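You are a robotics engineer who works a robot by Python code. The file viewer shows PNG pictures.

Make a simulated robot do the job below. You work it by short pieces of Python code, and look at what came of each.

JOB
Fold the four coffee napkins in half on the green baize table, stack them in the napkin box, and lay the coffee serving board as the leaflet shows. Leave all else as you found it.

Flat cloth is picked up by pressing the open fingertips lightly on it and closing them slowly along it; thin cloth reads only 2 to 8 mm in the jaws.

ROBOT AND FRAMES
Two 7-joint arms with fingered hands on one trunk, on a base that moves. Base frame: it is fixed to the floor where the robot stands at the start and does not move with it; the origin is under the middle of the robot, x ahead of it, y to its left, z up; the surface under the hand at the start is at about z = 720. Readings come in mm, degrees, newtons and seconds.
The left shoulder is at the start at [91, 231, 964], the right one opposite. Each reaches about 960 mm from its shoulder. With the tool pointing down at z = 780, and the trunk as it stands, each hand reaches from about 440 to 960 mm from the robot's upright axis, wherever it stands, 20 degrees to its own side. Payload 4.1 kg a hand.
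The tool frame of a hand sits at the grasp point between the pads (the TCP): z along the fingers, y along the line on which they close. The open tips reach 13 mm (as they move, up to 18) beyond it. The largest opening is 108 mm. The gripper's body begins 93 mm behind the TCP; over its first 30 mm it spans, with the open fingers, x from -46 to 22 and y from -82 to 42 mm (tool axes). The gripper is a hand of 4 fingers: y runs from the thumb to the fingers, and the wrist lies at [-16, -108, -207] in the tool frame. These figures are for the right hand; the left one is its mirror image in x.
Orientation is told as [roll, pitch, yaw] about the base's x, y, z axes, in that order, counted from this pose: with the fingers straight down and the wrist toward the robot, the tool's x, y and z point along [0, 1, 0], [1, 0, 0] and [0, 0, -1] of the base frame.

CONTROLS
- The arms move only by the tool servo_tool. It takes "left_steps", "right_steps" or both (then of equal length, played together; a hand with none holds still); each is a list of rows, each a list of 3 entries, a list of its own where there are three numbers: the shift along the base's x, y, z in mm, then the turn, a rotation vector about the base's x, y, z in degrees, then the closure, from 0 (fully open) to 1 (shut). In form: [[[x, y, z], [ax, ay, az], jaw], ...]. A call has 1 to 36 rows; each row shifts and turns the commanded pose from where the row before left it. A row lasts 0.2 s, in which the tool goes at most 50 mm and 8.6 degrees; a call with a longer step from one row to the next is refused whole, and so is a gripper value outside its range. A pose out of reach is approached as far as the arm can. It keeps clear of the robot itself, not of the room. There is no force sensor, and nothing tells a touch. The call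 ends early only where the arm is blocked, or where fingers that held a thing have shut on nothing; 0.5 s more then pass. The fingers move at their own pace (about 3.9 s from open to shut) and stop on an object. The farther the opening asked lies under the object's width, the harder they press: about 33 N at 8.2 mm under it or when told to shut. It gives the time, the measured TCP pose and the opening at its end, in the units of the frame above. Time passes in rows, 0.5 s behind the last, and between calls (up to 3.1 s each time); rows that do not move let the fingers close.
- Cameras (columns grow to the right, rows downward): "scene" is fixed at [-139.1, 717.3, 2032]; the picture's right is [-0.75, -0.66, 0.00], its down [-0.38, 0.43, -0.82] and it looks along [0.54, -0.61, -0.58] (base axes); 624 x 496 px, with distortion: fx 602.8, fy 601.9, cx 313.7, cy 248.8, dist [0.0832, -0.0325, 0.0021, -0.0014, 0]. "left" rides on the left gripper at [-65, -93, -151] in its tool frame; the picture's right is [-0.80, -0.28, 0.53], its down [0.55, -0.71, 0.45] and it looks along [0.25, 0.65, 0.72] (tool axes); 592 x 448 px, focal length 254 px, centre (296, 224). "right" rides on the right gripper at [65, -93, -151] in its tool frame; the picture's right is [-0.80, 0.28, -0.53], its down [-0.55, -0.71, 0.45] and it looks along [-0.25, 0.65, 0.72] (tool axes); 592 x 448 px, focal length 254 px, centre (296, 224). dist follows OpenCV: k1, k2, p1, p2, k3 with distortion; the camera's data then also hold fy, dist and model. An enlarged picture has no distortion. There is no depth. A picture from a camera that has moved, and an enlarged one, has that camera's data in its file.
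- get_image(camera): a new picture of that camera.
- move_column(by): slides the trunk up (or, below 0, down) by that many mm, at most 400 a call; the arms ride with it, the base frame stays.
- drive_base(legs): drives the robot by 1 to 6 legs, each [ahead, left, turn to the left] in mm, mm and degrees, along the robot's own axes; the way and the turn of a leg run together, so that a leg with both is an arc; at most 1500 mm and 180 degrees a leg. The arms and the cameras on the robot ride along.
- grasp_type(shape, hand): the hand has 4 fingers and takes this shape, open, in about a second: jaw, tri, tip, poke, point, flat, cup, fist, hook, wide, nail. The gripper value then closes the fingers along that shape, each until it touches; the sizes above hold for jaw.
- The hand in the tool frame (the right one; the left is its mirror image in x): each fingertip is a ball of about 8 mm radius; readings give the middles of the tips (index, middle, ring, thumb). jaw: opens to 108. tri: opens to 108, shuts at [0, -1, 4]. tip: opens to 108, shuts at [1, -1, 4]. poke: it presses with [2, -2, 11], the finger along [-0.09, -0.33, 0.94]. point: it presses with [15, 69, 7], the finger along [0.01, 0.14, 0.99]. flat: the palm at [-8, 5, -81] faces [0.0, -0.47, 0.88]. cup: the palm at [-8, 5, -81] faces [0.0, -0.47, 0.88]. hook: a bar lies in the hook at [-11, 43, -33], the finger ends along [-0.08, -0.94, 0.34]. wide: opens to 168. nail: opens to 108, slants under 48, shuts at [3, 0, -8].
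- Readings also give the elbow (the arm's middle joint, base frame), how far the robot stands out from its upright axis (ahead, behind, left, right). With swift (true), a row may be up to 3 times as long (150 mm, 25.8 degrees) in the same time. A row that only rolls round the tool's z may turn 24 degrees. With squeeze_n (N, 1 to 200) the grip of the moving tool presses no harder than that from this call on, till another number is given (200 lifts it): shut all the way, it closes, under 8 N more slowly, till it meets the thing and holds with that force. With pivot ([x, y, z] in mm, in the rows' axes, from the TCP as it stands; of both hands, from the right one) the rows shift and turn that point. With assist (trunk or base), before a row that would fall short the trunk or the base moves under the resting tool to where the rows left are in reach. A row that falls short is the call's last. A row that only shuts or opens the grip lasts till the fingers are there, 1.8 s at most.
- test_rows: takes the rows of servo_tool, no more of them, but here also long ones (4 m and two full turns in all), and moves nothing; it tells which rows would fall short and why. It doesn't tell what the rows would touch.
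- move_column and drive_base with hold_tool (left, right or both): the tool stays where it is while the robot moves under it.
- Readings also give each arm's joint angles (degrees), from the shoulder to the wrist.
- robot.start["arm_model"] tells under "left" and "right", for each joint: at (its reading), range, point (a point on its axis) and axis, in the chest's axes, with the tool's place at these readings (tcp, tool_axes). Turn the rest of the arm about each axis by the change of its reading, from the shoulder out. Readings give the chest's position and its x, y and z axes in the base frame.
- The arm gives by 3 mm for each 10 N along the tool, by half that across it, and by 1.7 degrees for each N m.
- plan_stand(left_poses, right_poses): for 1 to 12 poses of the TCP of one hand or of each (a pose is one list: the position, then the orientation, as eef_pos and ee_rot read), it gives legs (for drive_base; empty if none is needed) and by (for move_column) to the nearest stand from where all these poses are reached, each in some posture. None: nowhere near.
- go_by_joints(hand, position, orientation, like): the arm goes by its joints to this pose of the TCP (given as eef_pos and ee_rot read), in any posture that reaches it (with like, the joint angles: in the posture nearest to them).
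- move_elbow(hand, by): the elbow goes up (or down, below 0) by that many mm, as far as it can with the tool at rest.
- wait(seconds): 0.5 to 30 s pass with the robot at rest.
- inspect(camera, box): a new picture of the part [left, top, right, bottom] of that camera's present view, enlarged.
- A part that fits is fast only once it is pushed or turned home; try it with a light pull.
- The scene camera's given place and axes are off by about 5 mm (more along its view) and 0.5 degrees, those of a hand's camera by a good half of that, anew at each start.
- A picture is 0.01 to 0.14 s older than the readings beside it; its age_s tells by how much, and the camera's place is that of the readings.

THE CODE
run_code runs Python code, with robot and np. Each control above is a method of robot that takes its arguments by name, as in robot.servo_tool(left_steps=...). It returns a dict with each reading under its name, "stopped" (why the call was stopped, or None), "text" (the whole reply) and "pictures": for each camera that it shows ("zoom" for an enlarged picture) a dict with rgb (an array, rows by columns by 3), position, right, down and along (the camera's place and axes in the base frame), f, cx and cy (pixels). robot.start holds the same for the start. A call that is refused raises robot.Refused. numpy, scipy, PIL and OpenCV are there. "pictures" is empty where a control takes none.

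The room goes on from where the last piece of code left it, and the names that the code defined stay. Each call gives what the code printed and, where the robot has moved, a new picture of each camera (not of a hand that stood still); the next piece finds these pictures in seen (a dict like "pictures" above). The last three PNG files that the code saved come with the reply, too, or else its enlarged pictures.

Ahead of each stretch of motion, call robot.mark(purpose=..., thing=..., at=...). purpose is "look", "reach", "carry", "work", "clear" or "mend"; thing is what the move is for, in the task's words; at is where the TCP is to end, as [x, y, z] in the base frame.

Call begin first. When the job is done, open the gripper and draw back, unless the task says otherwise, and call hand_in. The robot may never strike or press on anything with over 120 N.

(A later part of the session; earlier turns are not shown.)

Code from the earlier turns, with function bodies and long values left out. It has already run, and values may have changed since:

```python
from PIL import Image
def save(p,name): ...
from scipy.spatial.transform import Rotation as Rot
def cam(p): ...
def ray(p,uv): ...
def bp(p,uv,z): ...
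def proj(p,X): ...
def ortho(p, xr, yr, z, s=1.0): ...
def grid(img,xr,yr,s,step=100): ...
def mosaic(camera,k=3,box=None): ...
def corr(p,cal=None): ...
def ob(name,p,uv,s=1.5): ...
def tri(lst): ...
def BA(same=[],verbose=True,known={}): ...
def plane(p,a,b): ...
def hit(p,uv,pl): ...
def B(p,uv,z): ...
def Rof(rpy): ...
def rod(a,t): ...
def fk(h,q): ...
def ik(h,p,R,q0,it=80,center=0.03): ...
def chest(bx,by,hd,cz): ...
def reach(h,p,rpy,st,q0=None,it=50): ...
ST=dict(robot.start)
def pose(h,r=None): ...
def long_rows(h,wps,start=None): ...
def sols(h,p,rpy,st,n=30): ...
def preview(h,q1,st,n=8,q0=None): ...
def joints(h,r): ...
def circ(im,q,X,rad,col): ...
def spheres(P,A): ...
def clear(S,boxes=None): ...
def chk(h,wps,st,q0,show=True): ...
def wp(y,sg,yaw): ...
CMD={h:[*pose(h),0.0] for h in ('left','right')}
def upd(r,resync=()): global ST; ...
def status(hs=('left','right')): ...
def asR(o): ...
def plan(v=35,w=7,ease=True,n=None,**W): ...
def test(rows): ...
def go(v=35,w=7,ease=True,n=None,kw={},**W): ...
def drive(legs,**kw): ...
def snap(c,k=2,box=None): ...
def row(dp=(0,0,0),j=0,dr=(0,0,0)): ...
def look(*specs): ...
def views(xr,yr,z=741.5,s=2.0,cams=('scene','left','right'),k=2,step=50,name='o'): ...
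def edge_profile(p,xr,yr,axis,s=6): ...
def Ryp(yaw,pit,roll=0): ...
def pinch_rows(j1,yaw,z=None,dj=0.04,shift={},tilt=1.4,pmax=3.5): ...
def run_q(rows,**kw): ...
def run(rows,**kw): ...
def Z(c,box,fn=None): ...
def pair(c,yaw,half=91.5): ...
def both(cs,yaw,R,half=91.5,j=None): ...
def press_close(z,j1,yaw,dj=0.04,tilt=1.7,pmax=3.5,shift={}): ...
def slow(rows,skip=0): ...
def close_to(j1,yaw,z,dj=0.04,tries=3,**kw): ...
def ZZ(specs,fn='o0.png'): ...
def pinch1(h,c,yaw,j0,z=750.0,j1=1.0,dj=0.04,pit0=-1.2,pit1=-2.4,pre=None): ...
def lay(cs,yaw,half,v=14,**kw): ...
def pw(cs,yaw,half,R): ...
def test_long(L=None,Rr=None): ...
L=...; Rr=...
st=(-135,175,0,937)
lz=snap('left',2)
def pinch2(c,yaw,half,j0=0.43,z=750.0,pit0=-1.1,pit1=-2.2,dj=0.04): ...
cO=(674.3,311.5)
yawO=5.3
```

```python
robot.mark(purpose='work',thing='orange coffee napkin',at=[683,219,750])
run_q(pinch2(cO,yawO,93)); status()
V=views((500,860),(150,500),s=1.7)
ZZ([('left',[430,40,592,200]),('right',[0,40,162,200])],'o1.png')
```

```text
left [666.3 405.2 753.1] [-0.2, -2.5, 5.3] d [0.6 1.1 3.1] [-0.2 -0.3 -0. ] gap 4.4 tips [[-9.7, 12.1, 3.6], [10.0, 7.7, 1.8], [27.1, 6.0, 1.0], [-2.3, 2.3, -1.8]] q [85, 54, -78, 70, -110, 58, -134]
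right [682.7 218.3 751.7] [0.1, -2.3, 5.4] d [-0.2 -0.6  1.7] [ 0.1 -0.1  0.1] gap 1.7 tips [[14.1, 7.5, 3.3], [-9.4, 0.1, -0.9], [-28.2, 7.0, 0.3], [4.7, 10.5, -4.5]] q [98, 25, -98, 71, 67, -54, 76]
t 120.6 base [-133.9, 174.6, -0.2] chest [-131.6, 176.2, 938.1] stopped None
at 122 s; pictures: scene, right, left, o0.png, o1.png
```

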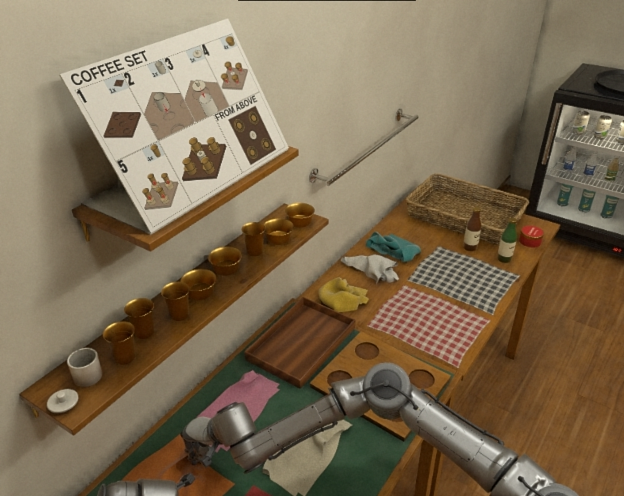

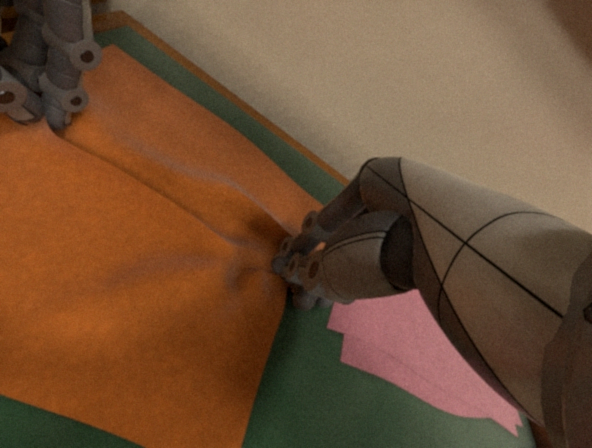

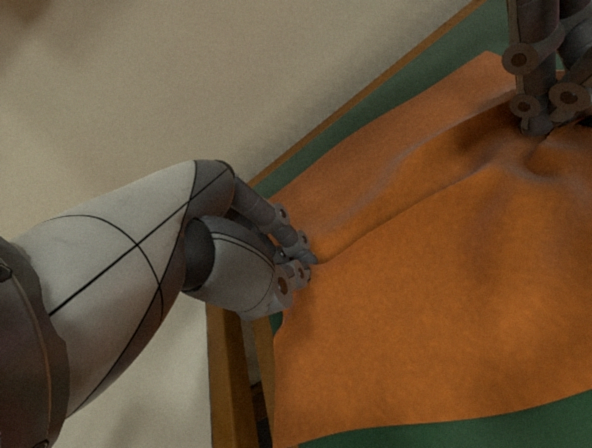

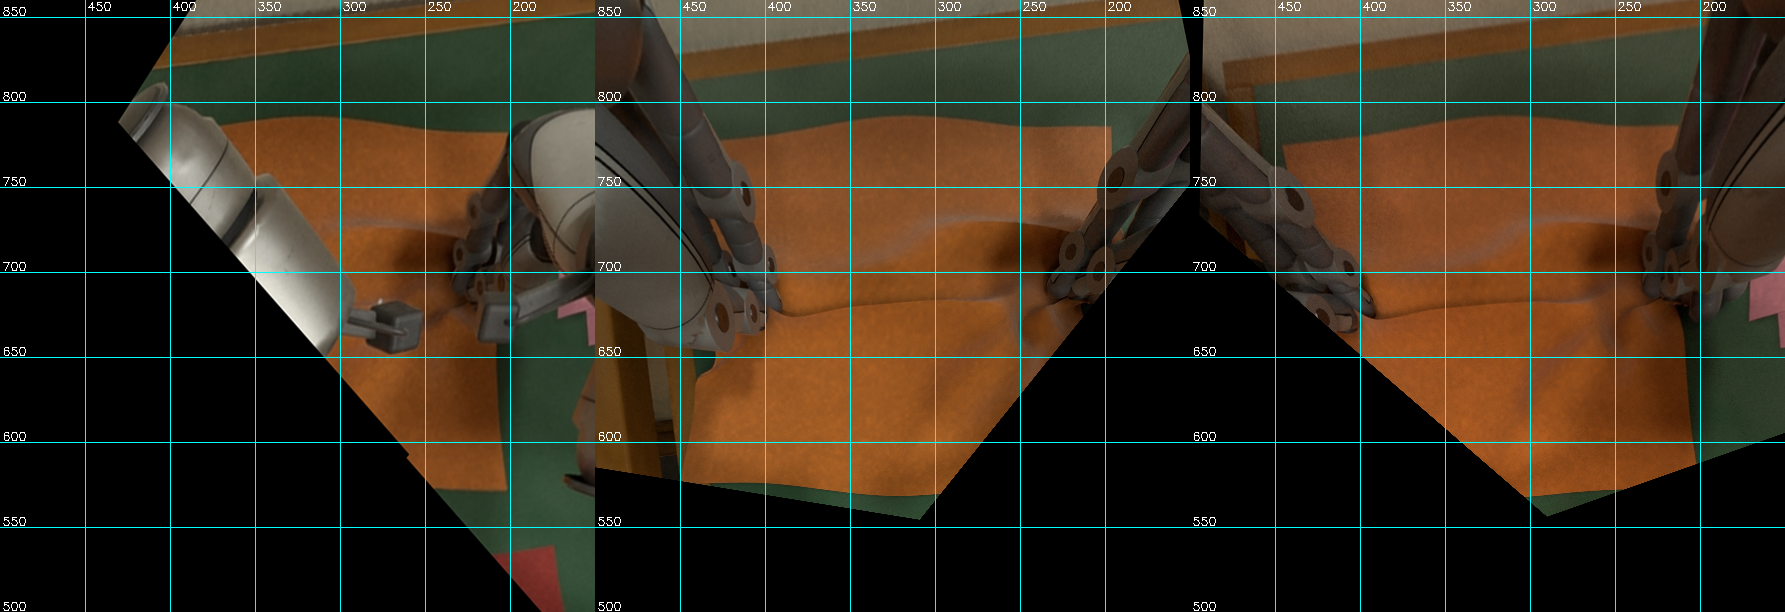

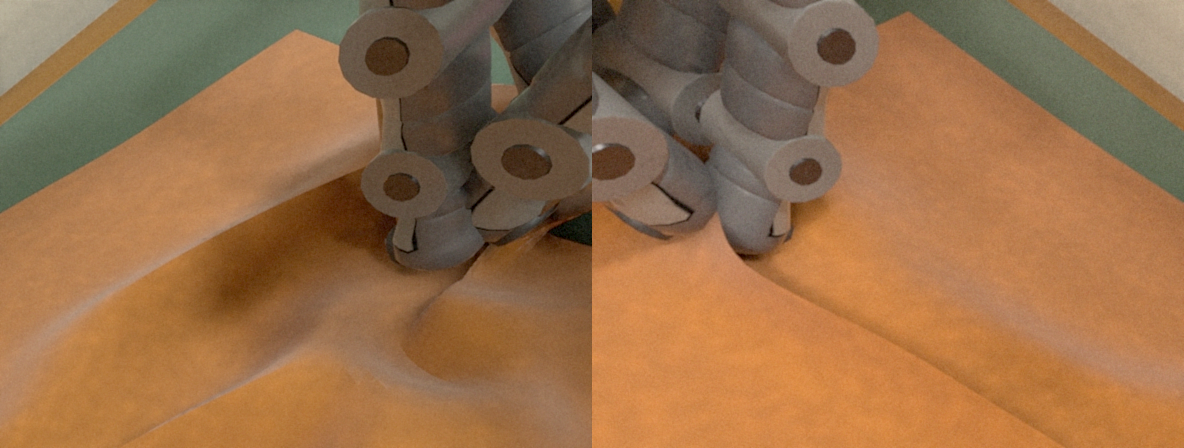

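```python
pl,pr=CMD['left'][0].copy(),CMD['right'][0].copy()
run_q(plan(v=8,left=[((pl[0]-8,pl[1]-3,800),None)],right=[((pr[0]-8,pr[1]+2,800),None)])); status()
V=views((500,860),(150,500),s=1.7)
ZZ([('left',[430,40,592,200]),('right',[0,40,162,200])],'o1.png')
```

```text
left [658.  400.2 799.5] [-0.1, -2.2, 5.3] d [ 0.3 -0.9 -0.5] [-0.1 -0.  -0. ] gap 0.7 tips [[-10.1, 11.9, 5.0], [9.7, 6.0, 3.0], [27.1, 2.1, 0.3], [-2.6, 3.9, -1.0]] q [89, 56, -77, 71, -108, 62, -134]
right [675.1 220.3 800.6] [0.1, -2.2, 5.4] d [ 0.2 -0.6  0.6] [0.1 0.  0.1] gap 0.0 tips [[10.1, 7.3, 6.1], [-9.4, -0.6, 2.4], [-27.6, 3.6, 0.8], [1.3, -2.1, -0.1]] q [102, 27, -96, 74, 71, -57, 74]
t 124.5 base [-133.9, 174.6, -0.2] chest [-130.6, 176.1, 936.8] stopped None
at 125 s; pictures: scene, right, left, o0.png, o1.png
```

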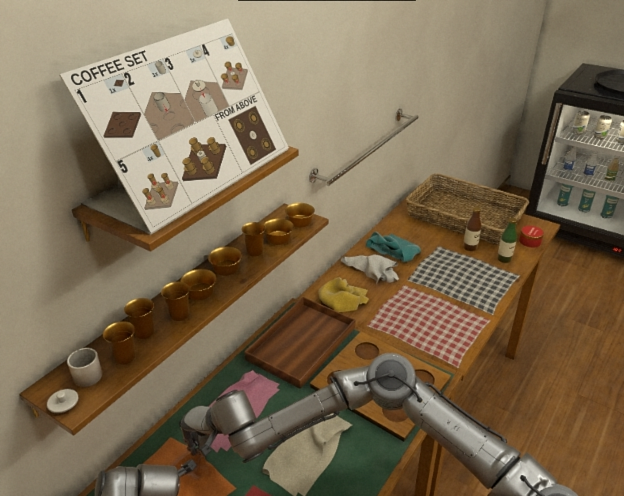

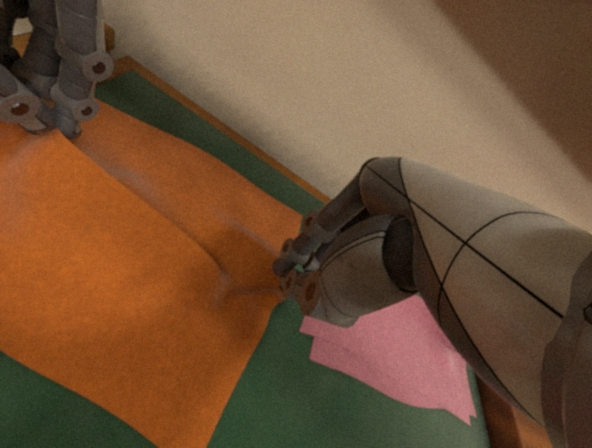

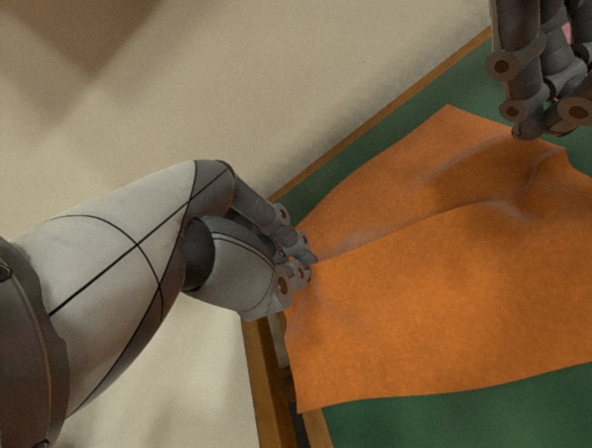

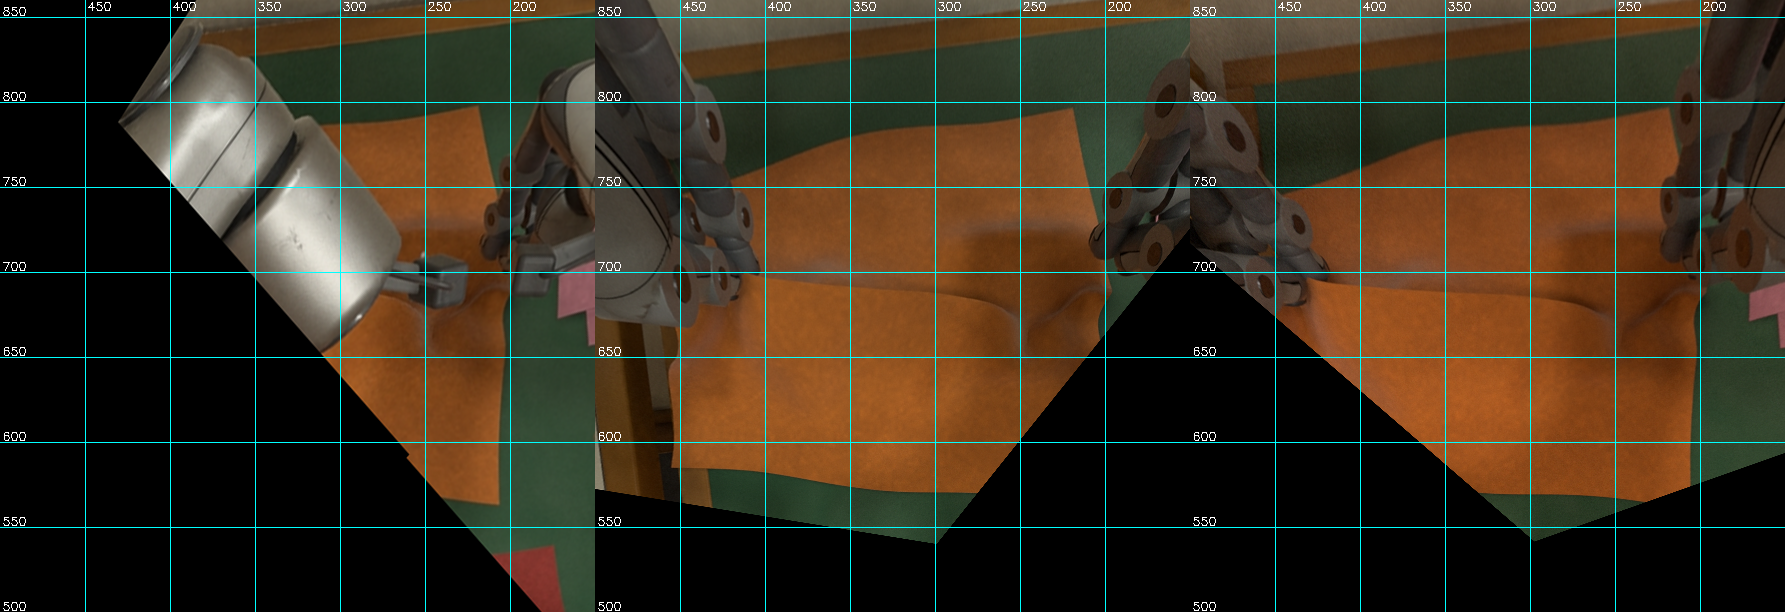

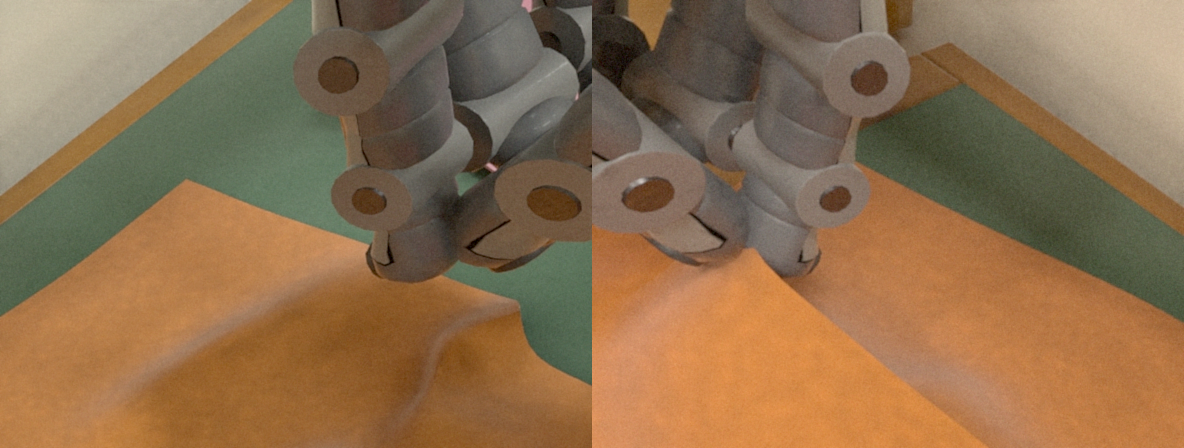

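```python
robot.mark(purpose='mend',thing='orange coffee napkin',at=[676,250,750])
run_q(plan(ease=False,left=[((660,388,822),None)],right=[((676,240,795),Ryp(7,-1.2),0.58)])); status()
V=views((500,860),(150,500),s=1.7)
a=Z('left',[300,60,592,330],'o1.png'); b=Z('right',[40,100,340,400],'o2.png')
```

```text
left [660.2 387.1 821.6] [-0.1, -2.2, 5.3] d [ 0.2 -0.9 -0.4] [-0.1 -0.  -0. ] gap 0.7 tips [[-10.1, 11.9, 5.0], [9.7, 6.0, 3.0], [27.1, 2.1, 0.3], [-2.6, 3.9, -1.0]] q [91, 54, -76, 70, -107, 64, -135]
right [676.1 239.1 795. ] [-0.1, -1.2, 6.9] d [ 0.1 -0.9  0. ] [-0.1 -0.  -0.1] gap 40.8 tips [[9.0, 30.4, 5.0], [-10.7, 30.2, 5.4], [-27.6, 31.2, 1.1], [-3.0, -30.1, 3.6]] q [102, 24, -95, 70, 73, -57, 71]
t 126.8 base [-133.9, 174.6, -0.2] chest [-130.6, 176.2, 936.8] stopped None
at 127 s; pictures: scene, right, left, o0.png, o1.png, o2.png
```

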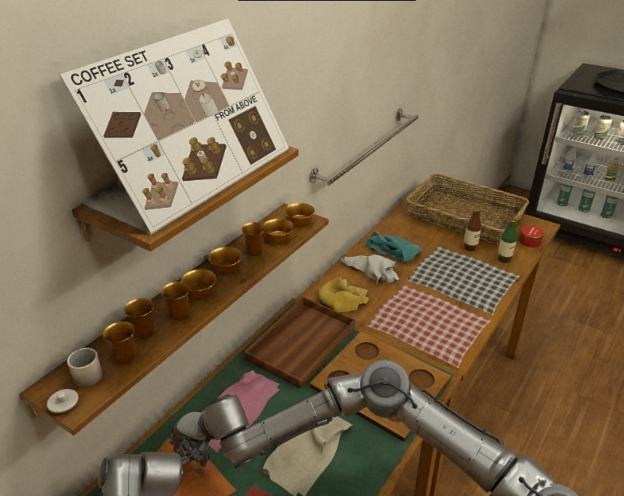

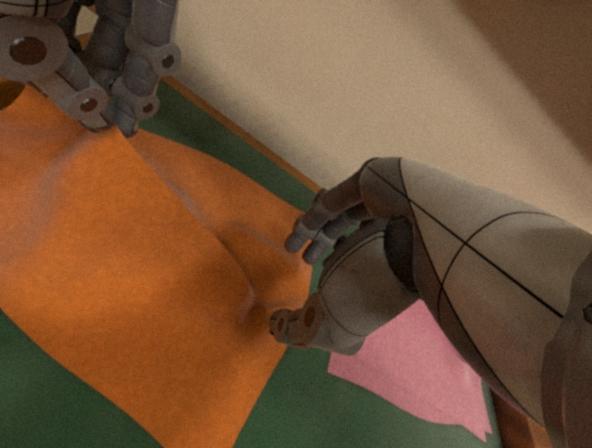

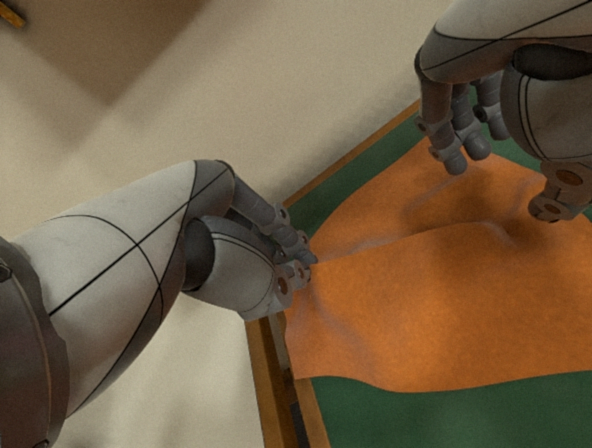

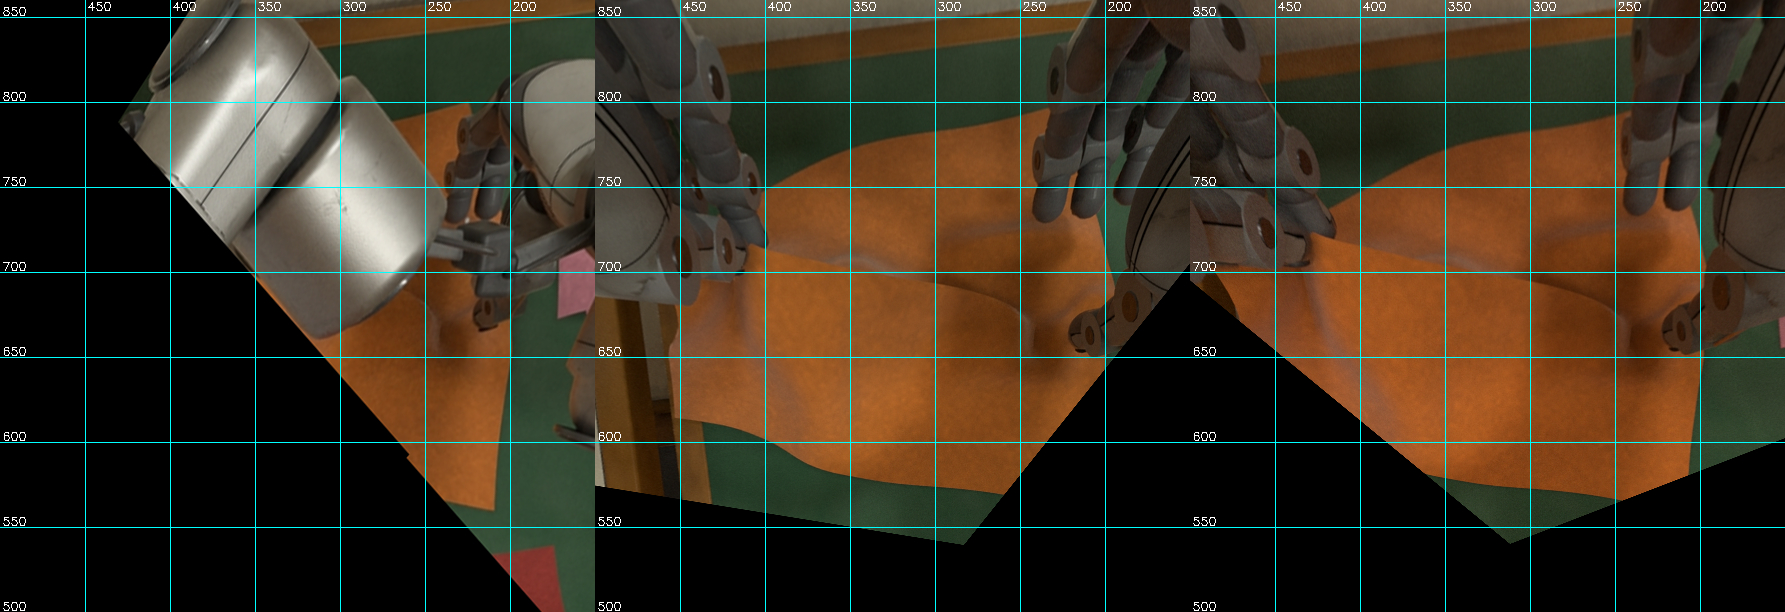

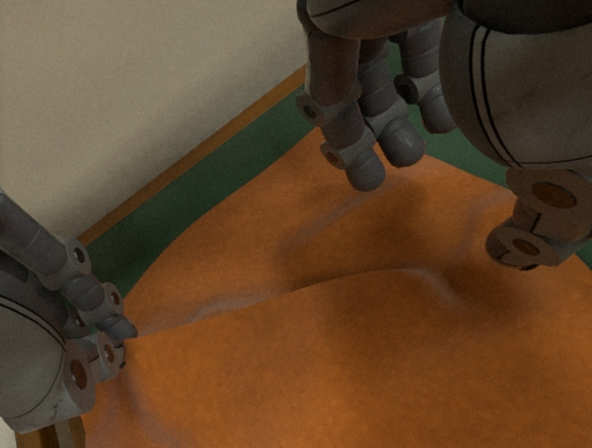

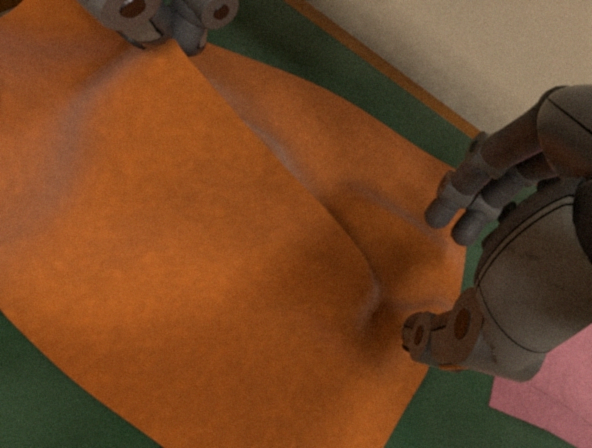

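```python
run_q({'right':pinch1('right',(677,243),6,0.5,z=749.9)},squeeze_n=14); status()
V=views((500,860),(150,500),s=1.7)
ZZ([('left',[400,100,592,300]),('right',[200,200,360,360])],'o1.png')
```

```text
left [659.9 387.  821.7] [-0.1, -2.2, 5.3] d [-0.1 -1.  -0.3] [-0.1 -0.  -0. ] gap 0.7 tips [[-10.1, 11.9, 5.0], [9.7, 6.0, 3.0], [27.1, 2.1, 0.3], [-2.6, 3.9, -1.0]] q [91, 54, -76, 70, -107, 64, -135]
right [676.8 242.4 751.8] [0.2, -2.7, 6.0] d [-0.2 -0.6  1.9] [ 0.2 -0.3  0. ] gap 7.5 tips [[8.4, 10.6, 2.8], [-10.0, 9.9, 3.1], [-28.0, 6.4, -0.1], [1.1, -4.3, 1.0]] q [99, 22, -98, 70, 67, -54, 77]
t 131.1 base [-133.9, 174.6, -0.2] chest [-131.2, 176.1, 938.4] stopped None
at 131 s; pictures: scene, right, o0.png, o1.png
```

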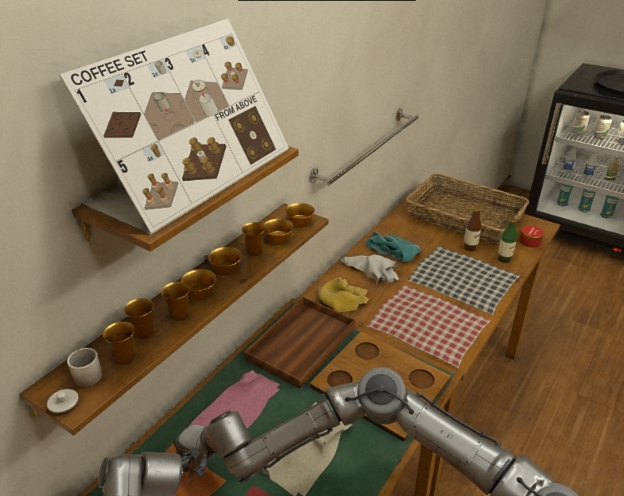

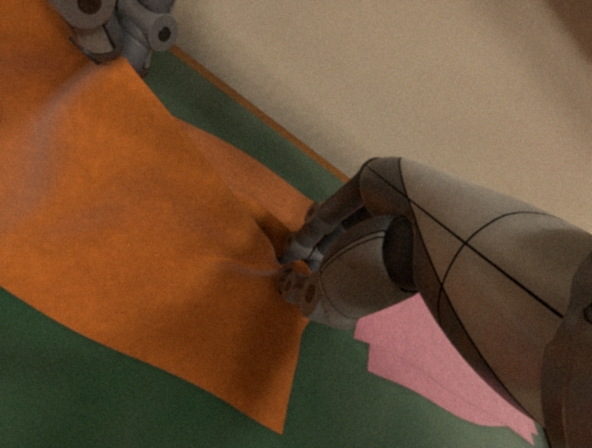

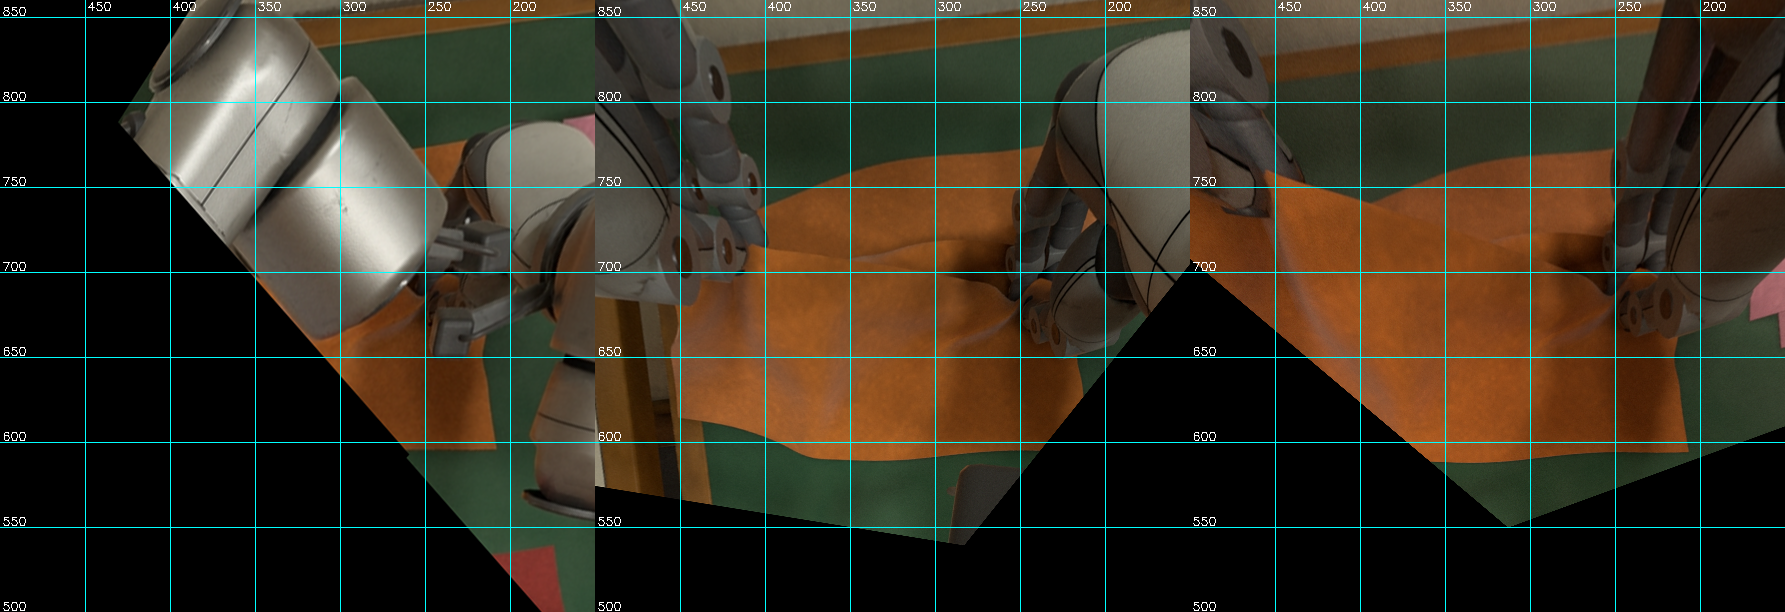

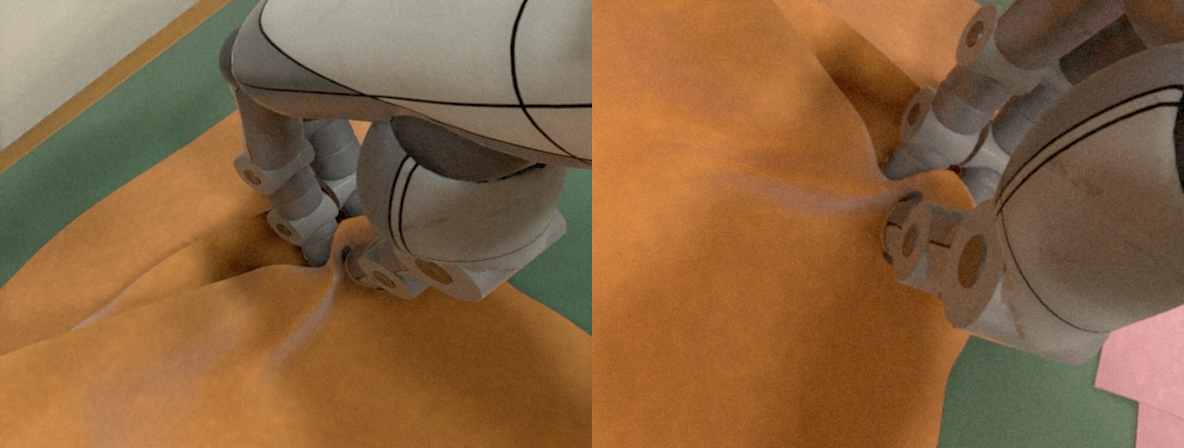

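```python
robot.mark(purpose='work',thing='orange coffee napkin',at=[728,222,761])
ok=run_q(plan(v=14,left=[((645,386,832),None),((600,384,878),Ryp(2,-3))],right=[((658,224,818),Ryp(8,-3)),((616,217,878),Ryp(9,-3))])); status()
a=Z('left',[230,0,592,448],'o1.png'); b=Z('right',[0,0,362,448],'o2.png')
```

```text
left [600.6 382.8 877. ] [-0.1, -3.1, 1.9] d [ 0.6 -1.2 -1. ] [-0.1 -0.1 -0.1] gap 0.7 tips [[-10.9, 11.4, 4.9], [9.7, 6.0, 3.0], [27.1, 2.1, 0.3], [-2.6, 3.9, -1.0]] q [94, 62, -75, 83, -104, 69, -132]
right [615.6 216.5 878.1] [-0.1, -3.0, 9.2] d [-0.4 -0.5  0.1] [-0.1 -0.   0.2] gap 4.8 tips [[8.5, 9.9, 3.9], [-9.9, 8.1, 3.7], [-27.7, 3.6, 0.2], [1.1, -4.3, 1.0]] q [109, 35, -94, 89, 74, -61, 76]
t 134.3 base [-133.9, 174.6, -0.2] chest [-131.0, 176.1, 937.7] stopped None
at 135 s; pictures: scene, right, left, o1.png, o2.png
```

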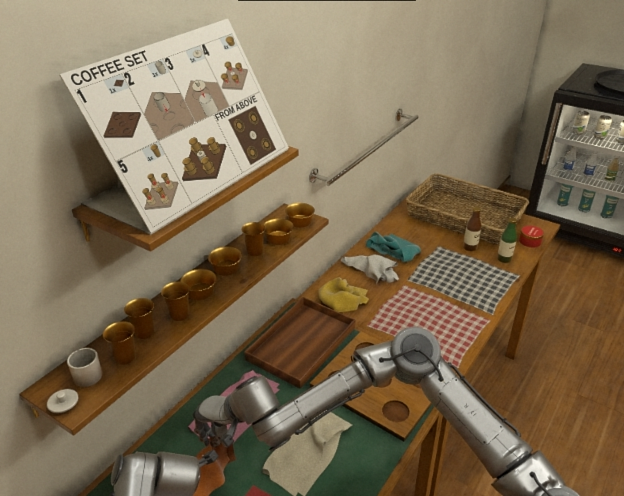

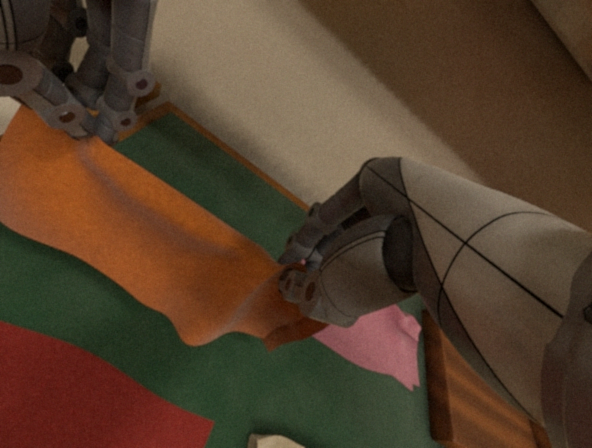

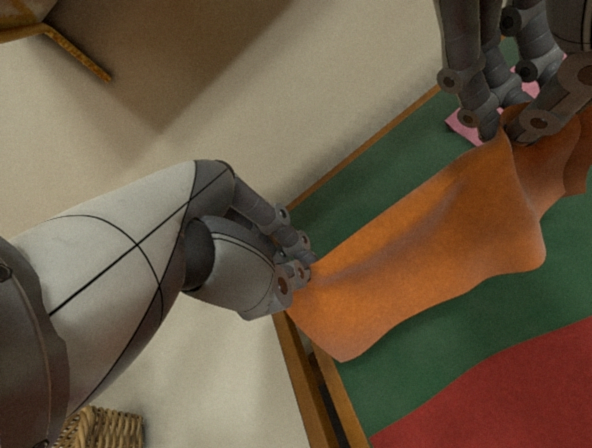

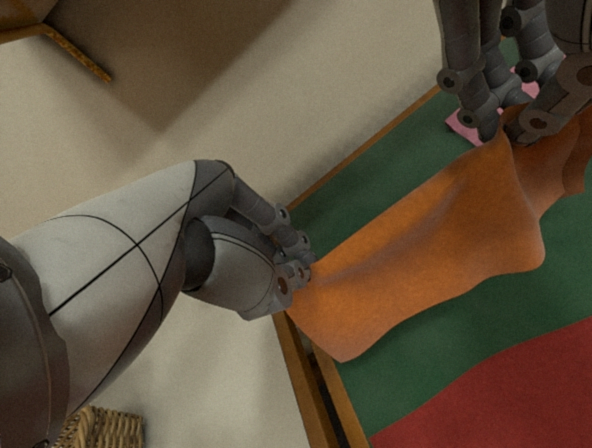

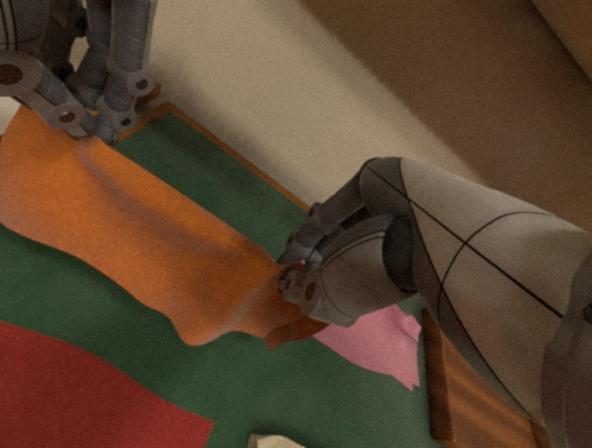

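```python
rows=lay([(634,305,846),(666,309,812),(702,313,780),(731,317,761)],5.8,85)
if test(rows): run_q(rows)
status()
robot.mark(purpose='clear',thing='orange coffee napkin',at=[738,232,800])
def release(dz=-4,j=0.6,up=42,back=0):
    pl,pr=CMD['left'][0].copy(),CMD['right'][0].copy()
    return run_q(plan(ease=False,**{h:[(p+[0,0,dz],None,1.0,5),(p+[0,0,dz-.3],None,j),(p+[-back,0,up],None,j,14)] for h,p in (('left',pl),('right',pr))}))
V=views((500,860),(150,500),s=1.7); Image.open('o0.png').save('o1.png')
release(back=10); status()
V=views((500,860),(150,500),s=1.7)
```

```text
14 rows: every row is in reach
left [722.5 399.8 759.9] [-0.1, -2.9, 1.9] d [ 0.1 -1.8 -1.1] [-0.1  0.1 -0.1] gap 0.7 tips [[-10.9, 11.4, 4.9], [9.7, 6.0, 3.0], [27.1, 2.1, 0.3], [-2.6, 3.9, -1.0]] q [85, 46, -75, 52, -105, 54, -149]
right [740.6 232.5 761. ] [0.0, -2.9, 9.2] d [1.  0.1 0. ] [-0.   0.1  0.2] gap 4.1 tips [[8.5, 9.9, 3.9], [-9.9, 8.1, 3.7], [-27.7, 3.6, 0.2], [1.1, -4.3, 1.0]] q [97, 14, -94, 45, 78, -50, 53]
t 138.5 base [-133.9, 174.6, -0.2] chest [-130.5, 176.2, 937.7] stopped None
left [712.4 400.4 801.4] [-0.1, -3.0, 2.0] d [-0.  -1.2 -1.6] [-0.1 -0.  -0. ] gap 42.5 tips [[-9.5, 28.8, 4.2], [8.3, 28.5, 4.8], [27.6, 29.6, 0.6], [2.0, -29.5, 3.0]] q [88, 49, -75, 55, -104, 58, -148]
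right [730.3 232.2 802.9] [-0.1, -3.0, 9.2] d [ 0.7 -0.2 -0.1] [-0.1 -0.   0.2] gap 42.2 tips [[8.6, 29.0, 3.5], [-10.1, 29.3, 5.0], [-28.8, 29.9, -0.2], [-1.8, -29.5, 3.1]] q [101, 17, -94, 51, 80, -52, 55]
t 143.5 base [-133.9, 174.6, -0.2] chest [-130.5, 176.3, 937.4] stopped None
at 144 s; pictures: scene, right, left, o1.png, o0.png
```

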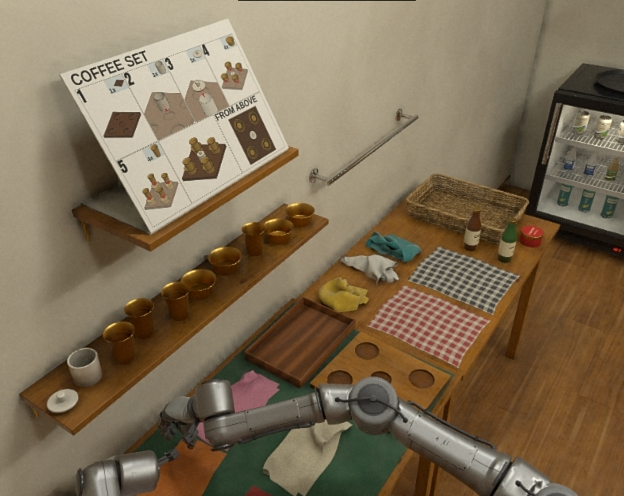

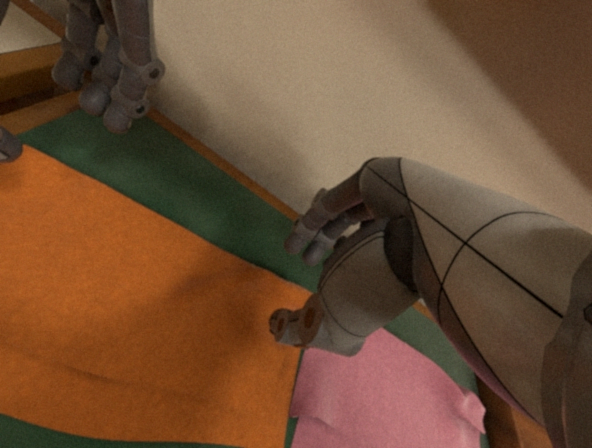

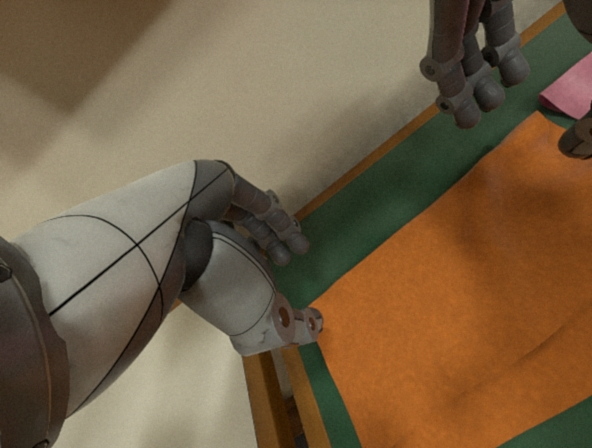

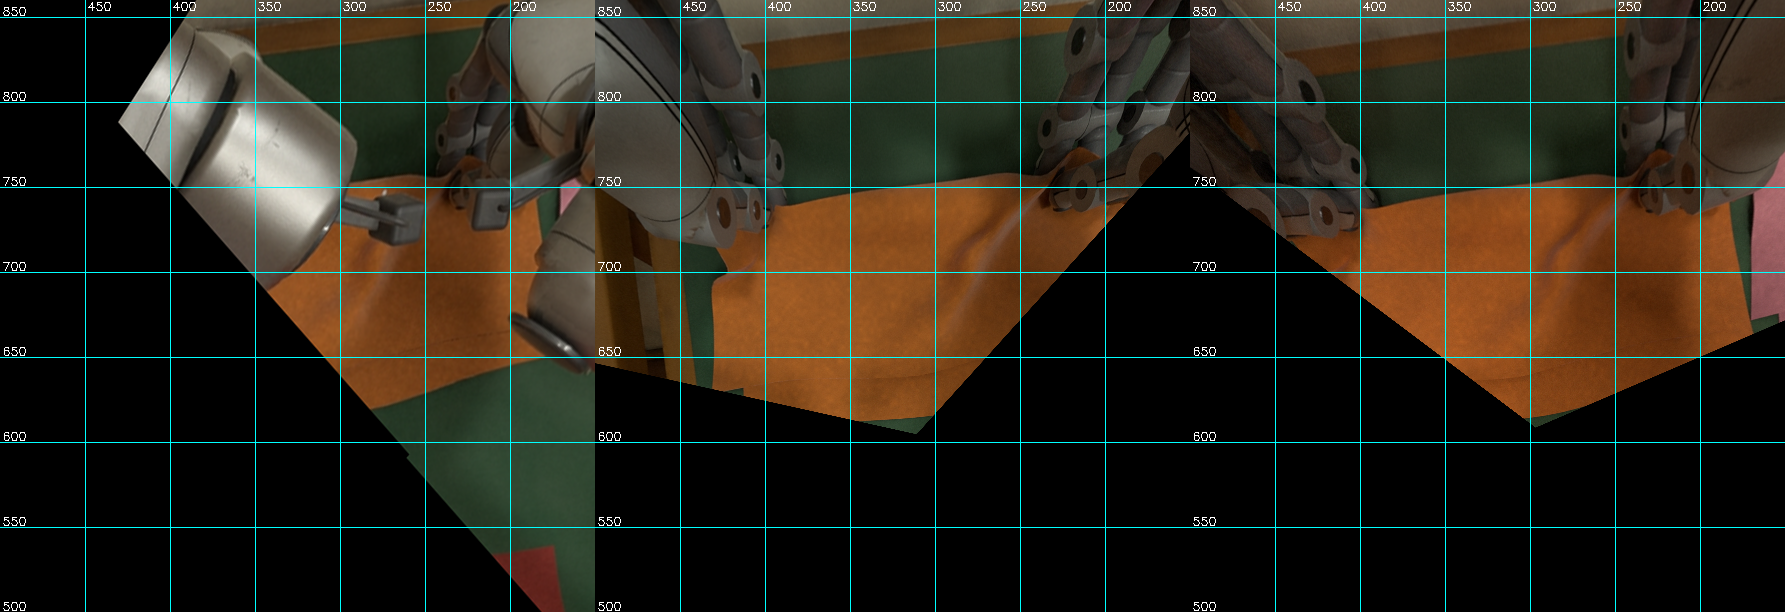

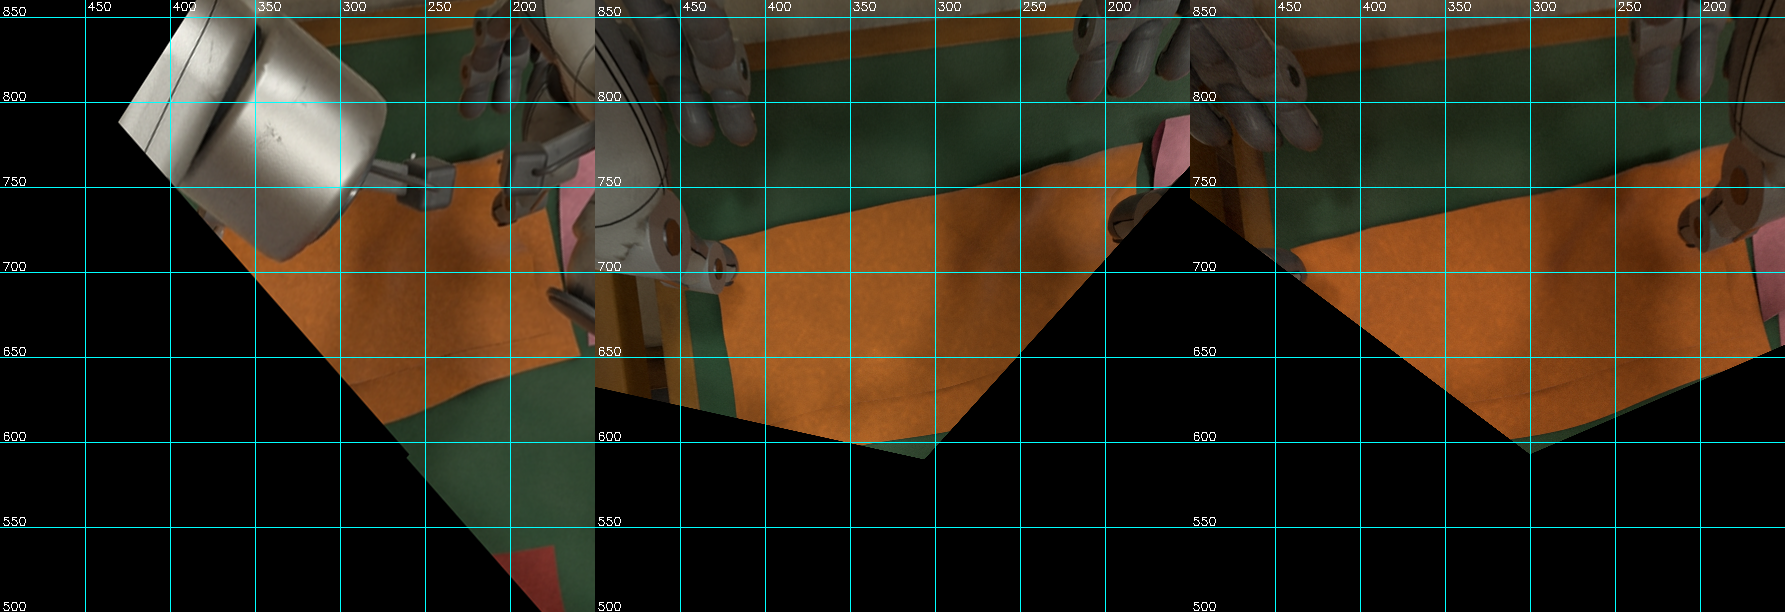

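```python
cR=(398.5,276); yawR=7.9
robot.mark(purpose='reach',thing='red coffee napkin',at=[411,186,750])
rows=plan(v=35,**both([(560,295,815),(cR[0]+12,cR[1],795),(cR[0],cR[1],768,14)],yawR,Ryp(yawR,-1.1),91,0.43))
if test(rows): run(rows)
status()
V=views((240,800),(110,470),s=1.7)
```

```text
13 rows: every row is in reach
left [386.6 365.2 767.5] [0.0, -1.2, 7.9] d [ 0.6 -0.9 -0.5] [ 0.  -0.1 -0. ] gap 60.5 tips [[-9.4, 37.9, 4.4], [8.9, 39.0, 4.8], [28.5, 39.2, 1.4], [4.5, -38.8, 3.0]] q [90, 71, -78, 129, -117, 80, -90]
right [411.  185.1 767.7] [0.1, -0.9, 8.0] d [-0.  -0.8 -0.3] [0.1 0.2 0.1] gap 59.8 tips [[8.2, 38.4, 4.2], [-9.9, 38.9, 4.9], [-28.3, 39.2, 0.2], [-3.4, -38.6, 3.2]] q [104, 44, -99, 132, 54, -73, 112]
t 147.1 base [-133.9, 174.6, -0.2] chest [-131.9, 175.8, 937.6] stopped None
at 147 s; pictures: scene, right, left, o0.png
```

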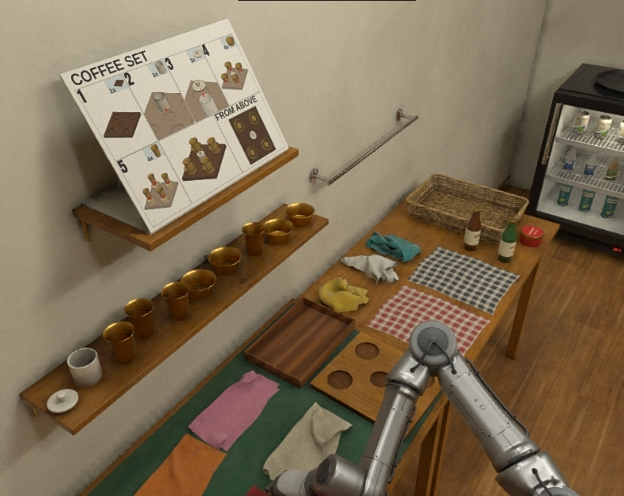

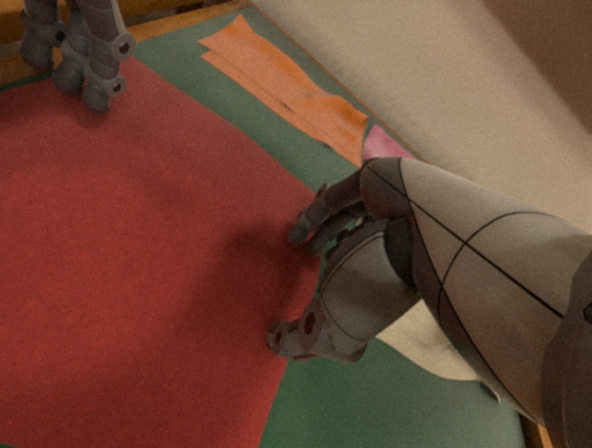

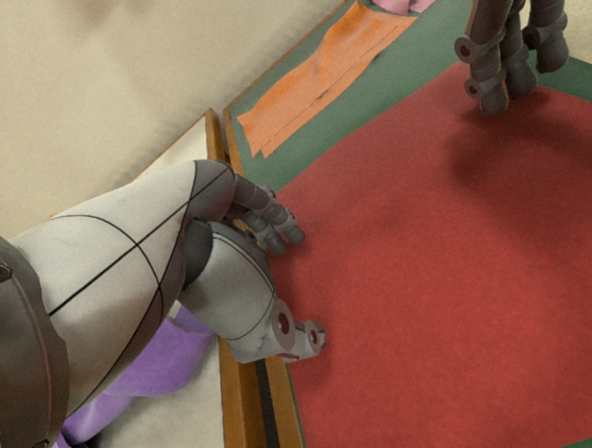

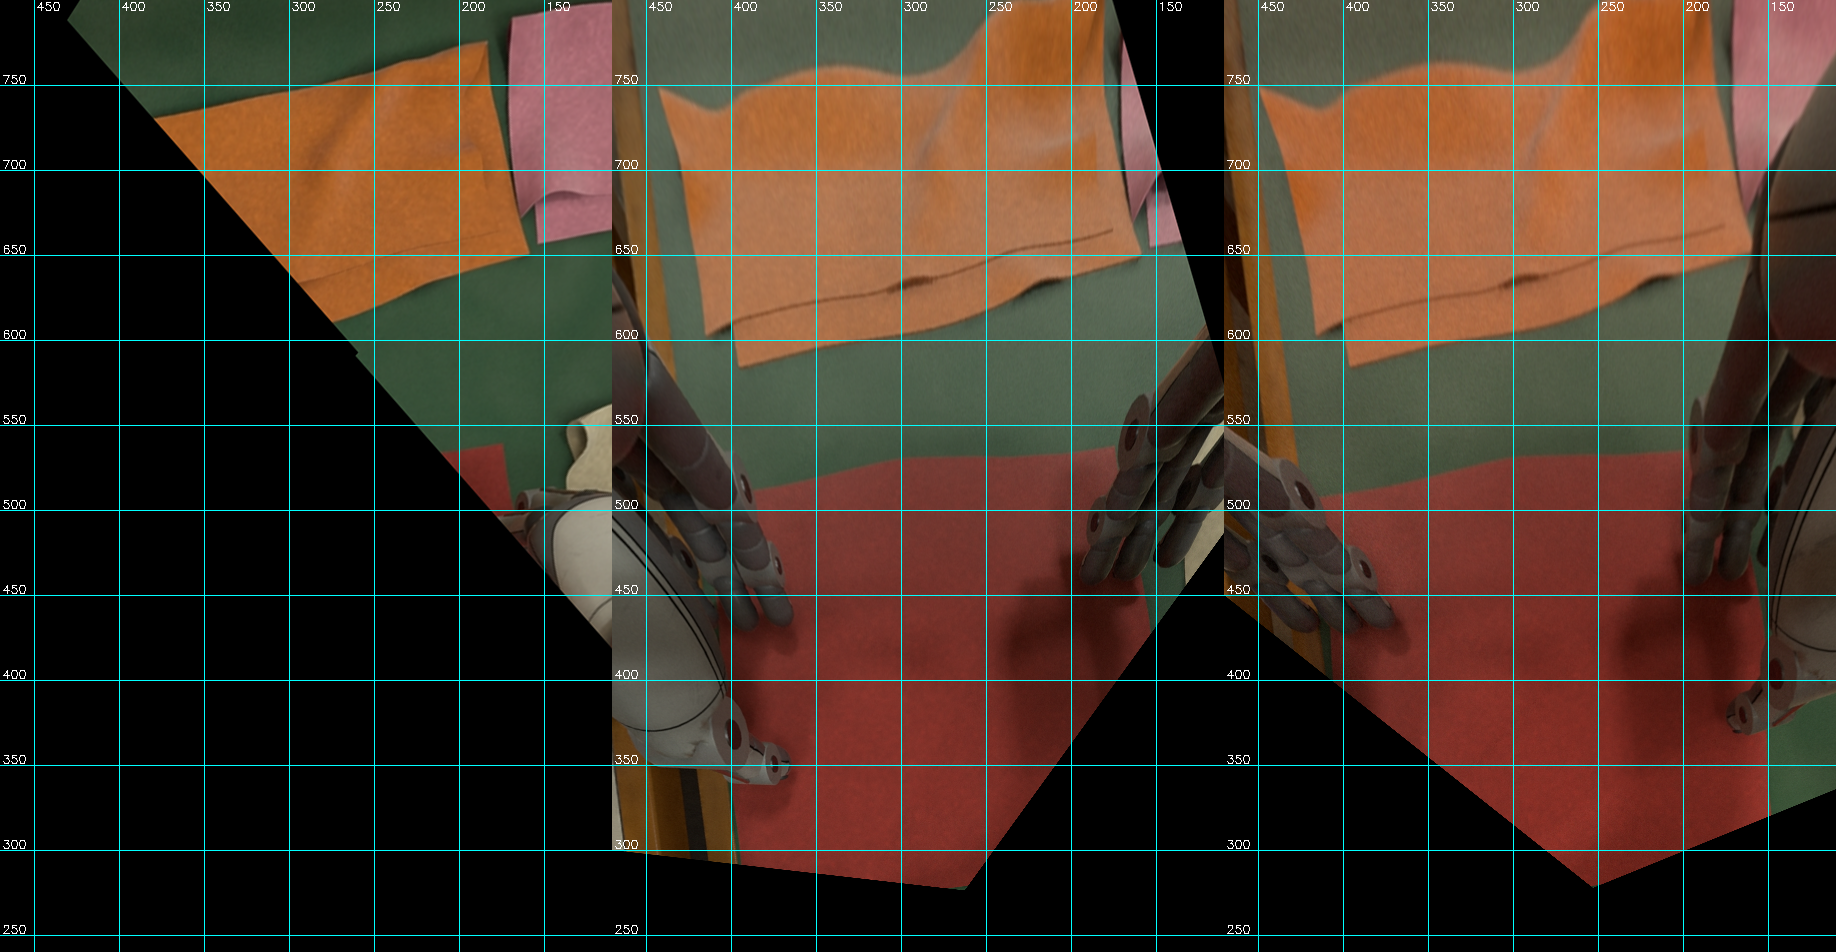

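```python
robot.mark(purpose='work',thing='red coffee napkin',at=[411,188,750])
run_q(pinch2((398.3,278),yawR,91),squeeze_n=14); status()
V=views((240,600),(110,470),s=1.7)
ZZ([('left',[430,40,592,200]),('right',[0,40,162,200])],'o1.png')
```

```text
left [387.4 366.9 751.8] [0.0, -2.5, 7.9] d [ 1.6 -1.2  1.8] [ 0.  -0.3 -0. ] gap 8.8 tips [[-8.6, 9.3, 2.6], [9.3, 8.6, 2.1], [26.8, 8.0, -0.5], [-3.1, -1.4, -1.6]] q [89, 70, -79, 130, -121, 80, -88]
right [410.4 188.  754.5] [0.2, -1.9, 8.0] d [-0.4  0.1  4.5] [0.2 0.3 0.1] gap 0.0 tips [[9.7, 4.2, 4.6], [-9.5, 4.1, 4.3], [-26.5, 1.5, 0.7], [-0.5, -11.0, 4.3]] q [103, 43, -100, 132, 50, -73, 114]
t 151.4 base [-133.9, 174.6, -0.2] chest [-133.1, 175.7, 937.4] stopped None
at 153 s; pictures: scene, right, left, o0.png, o1.png
```

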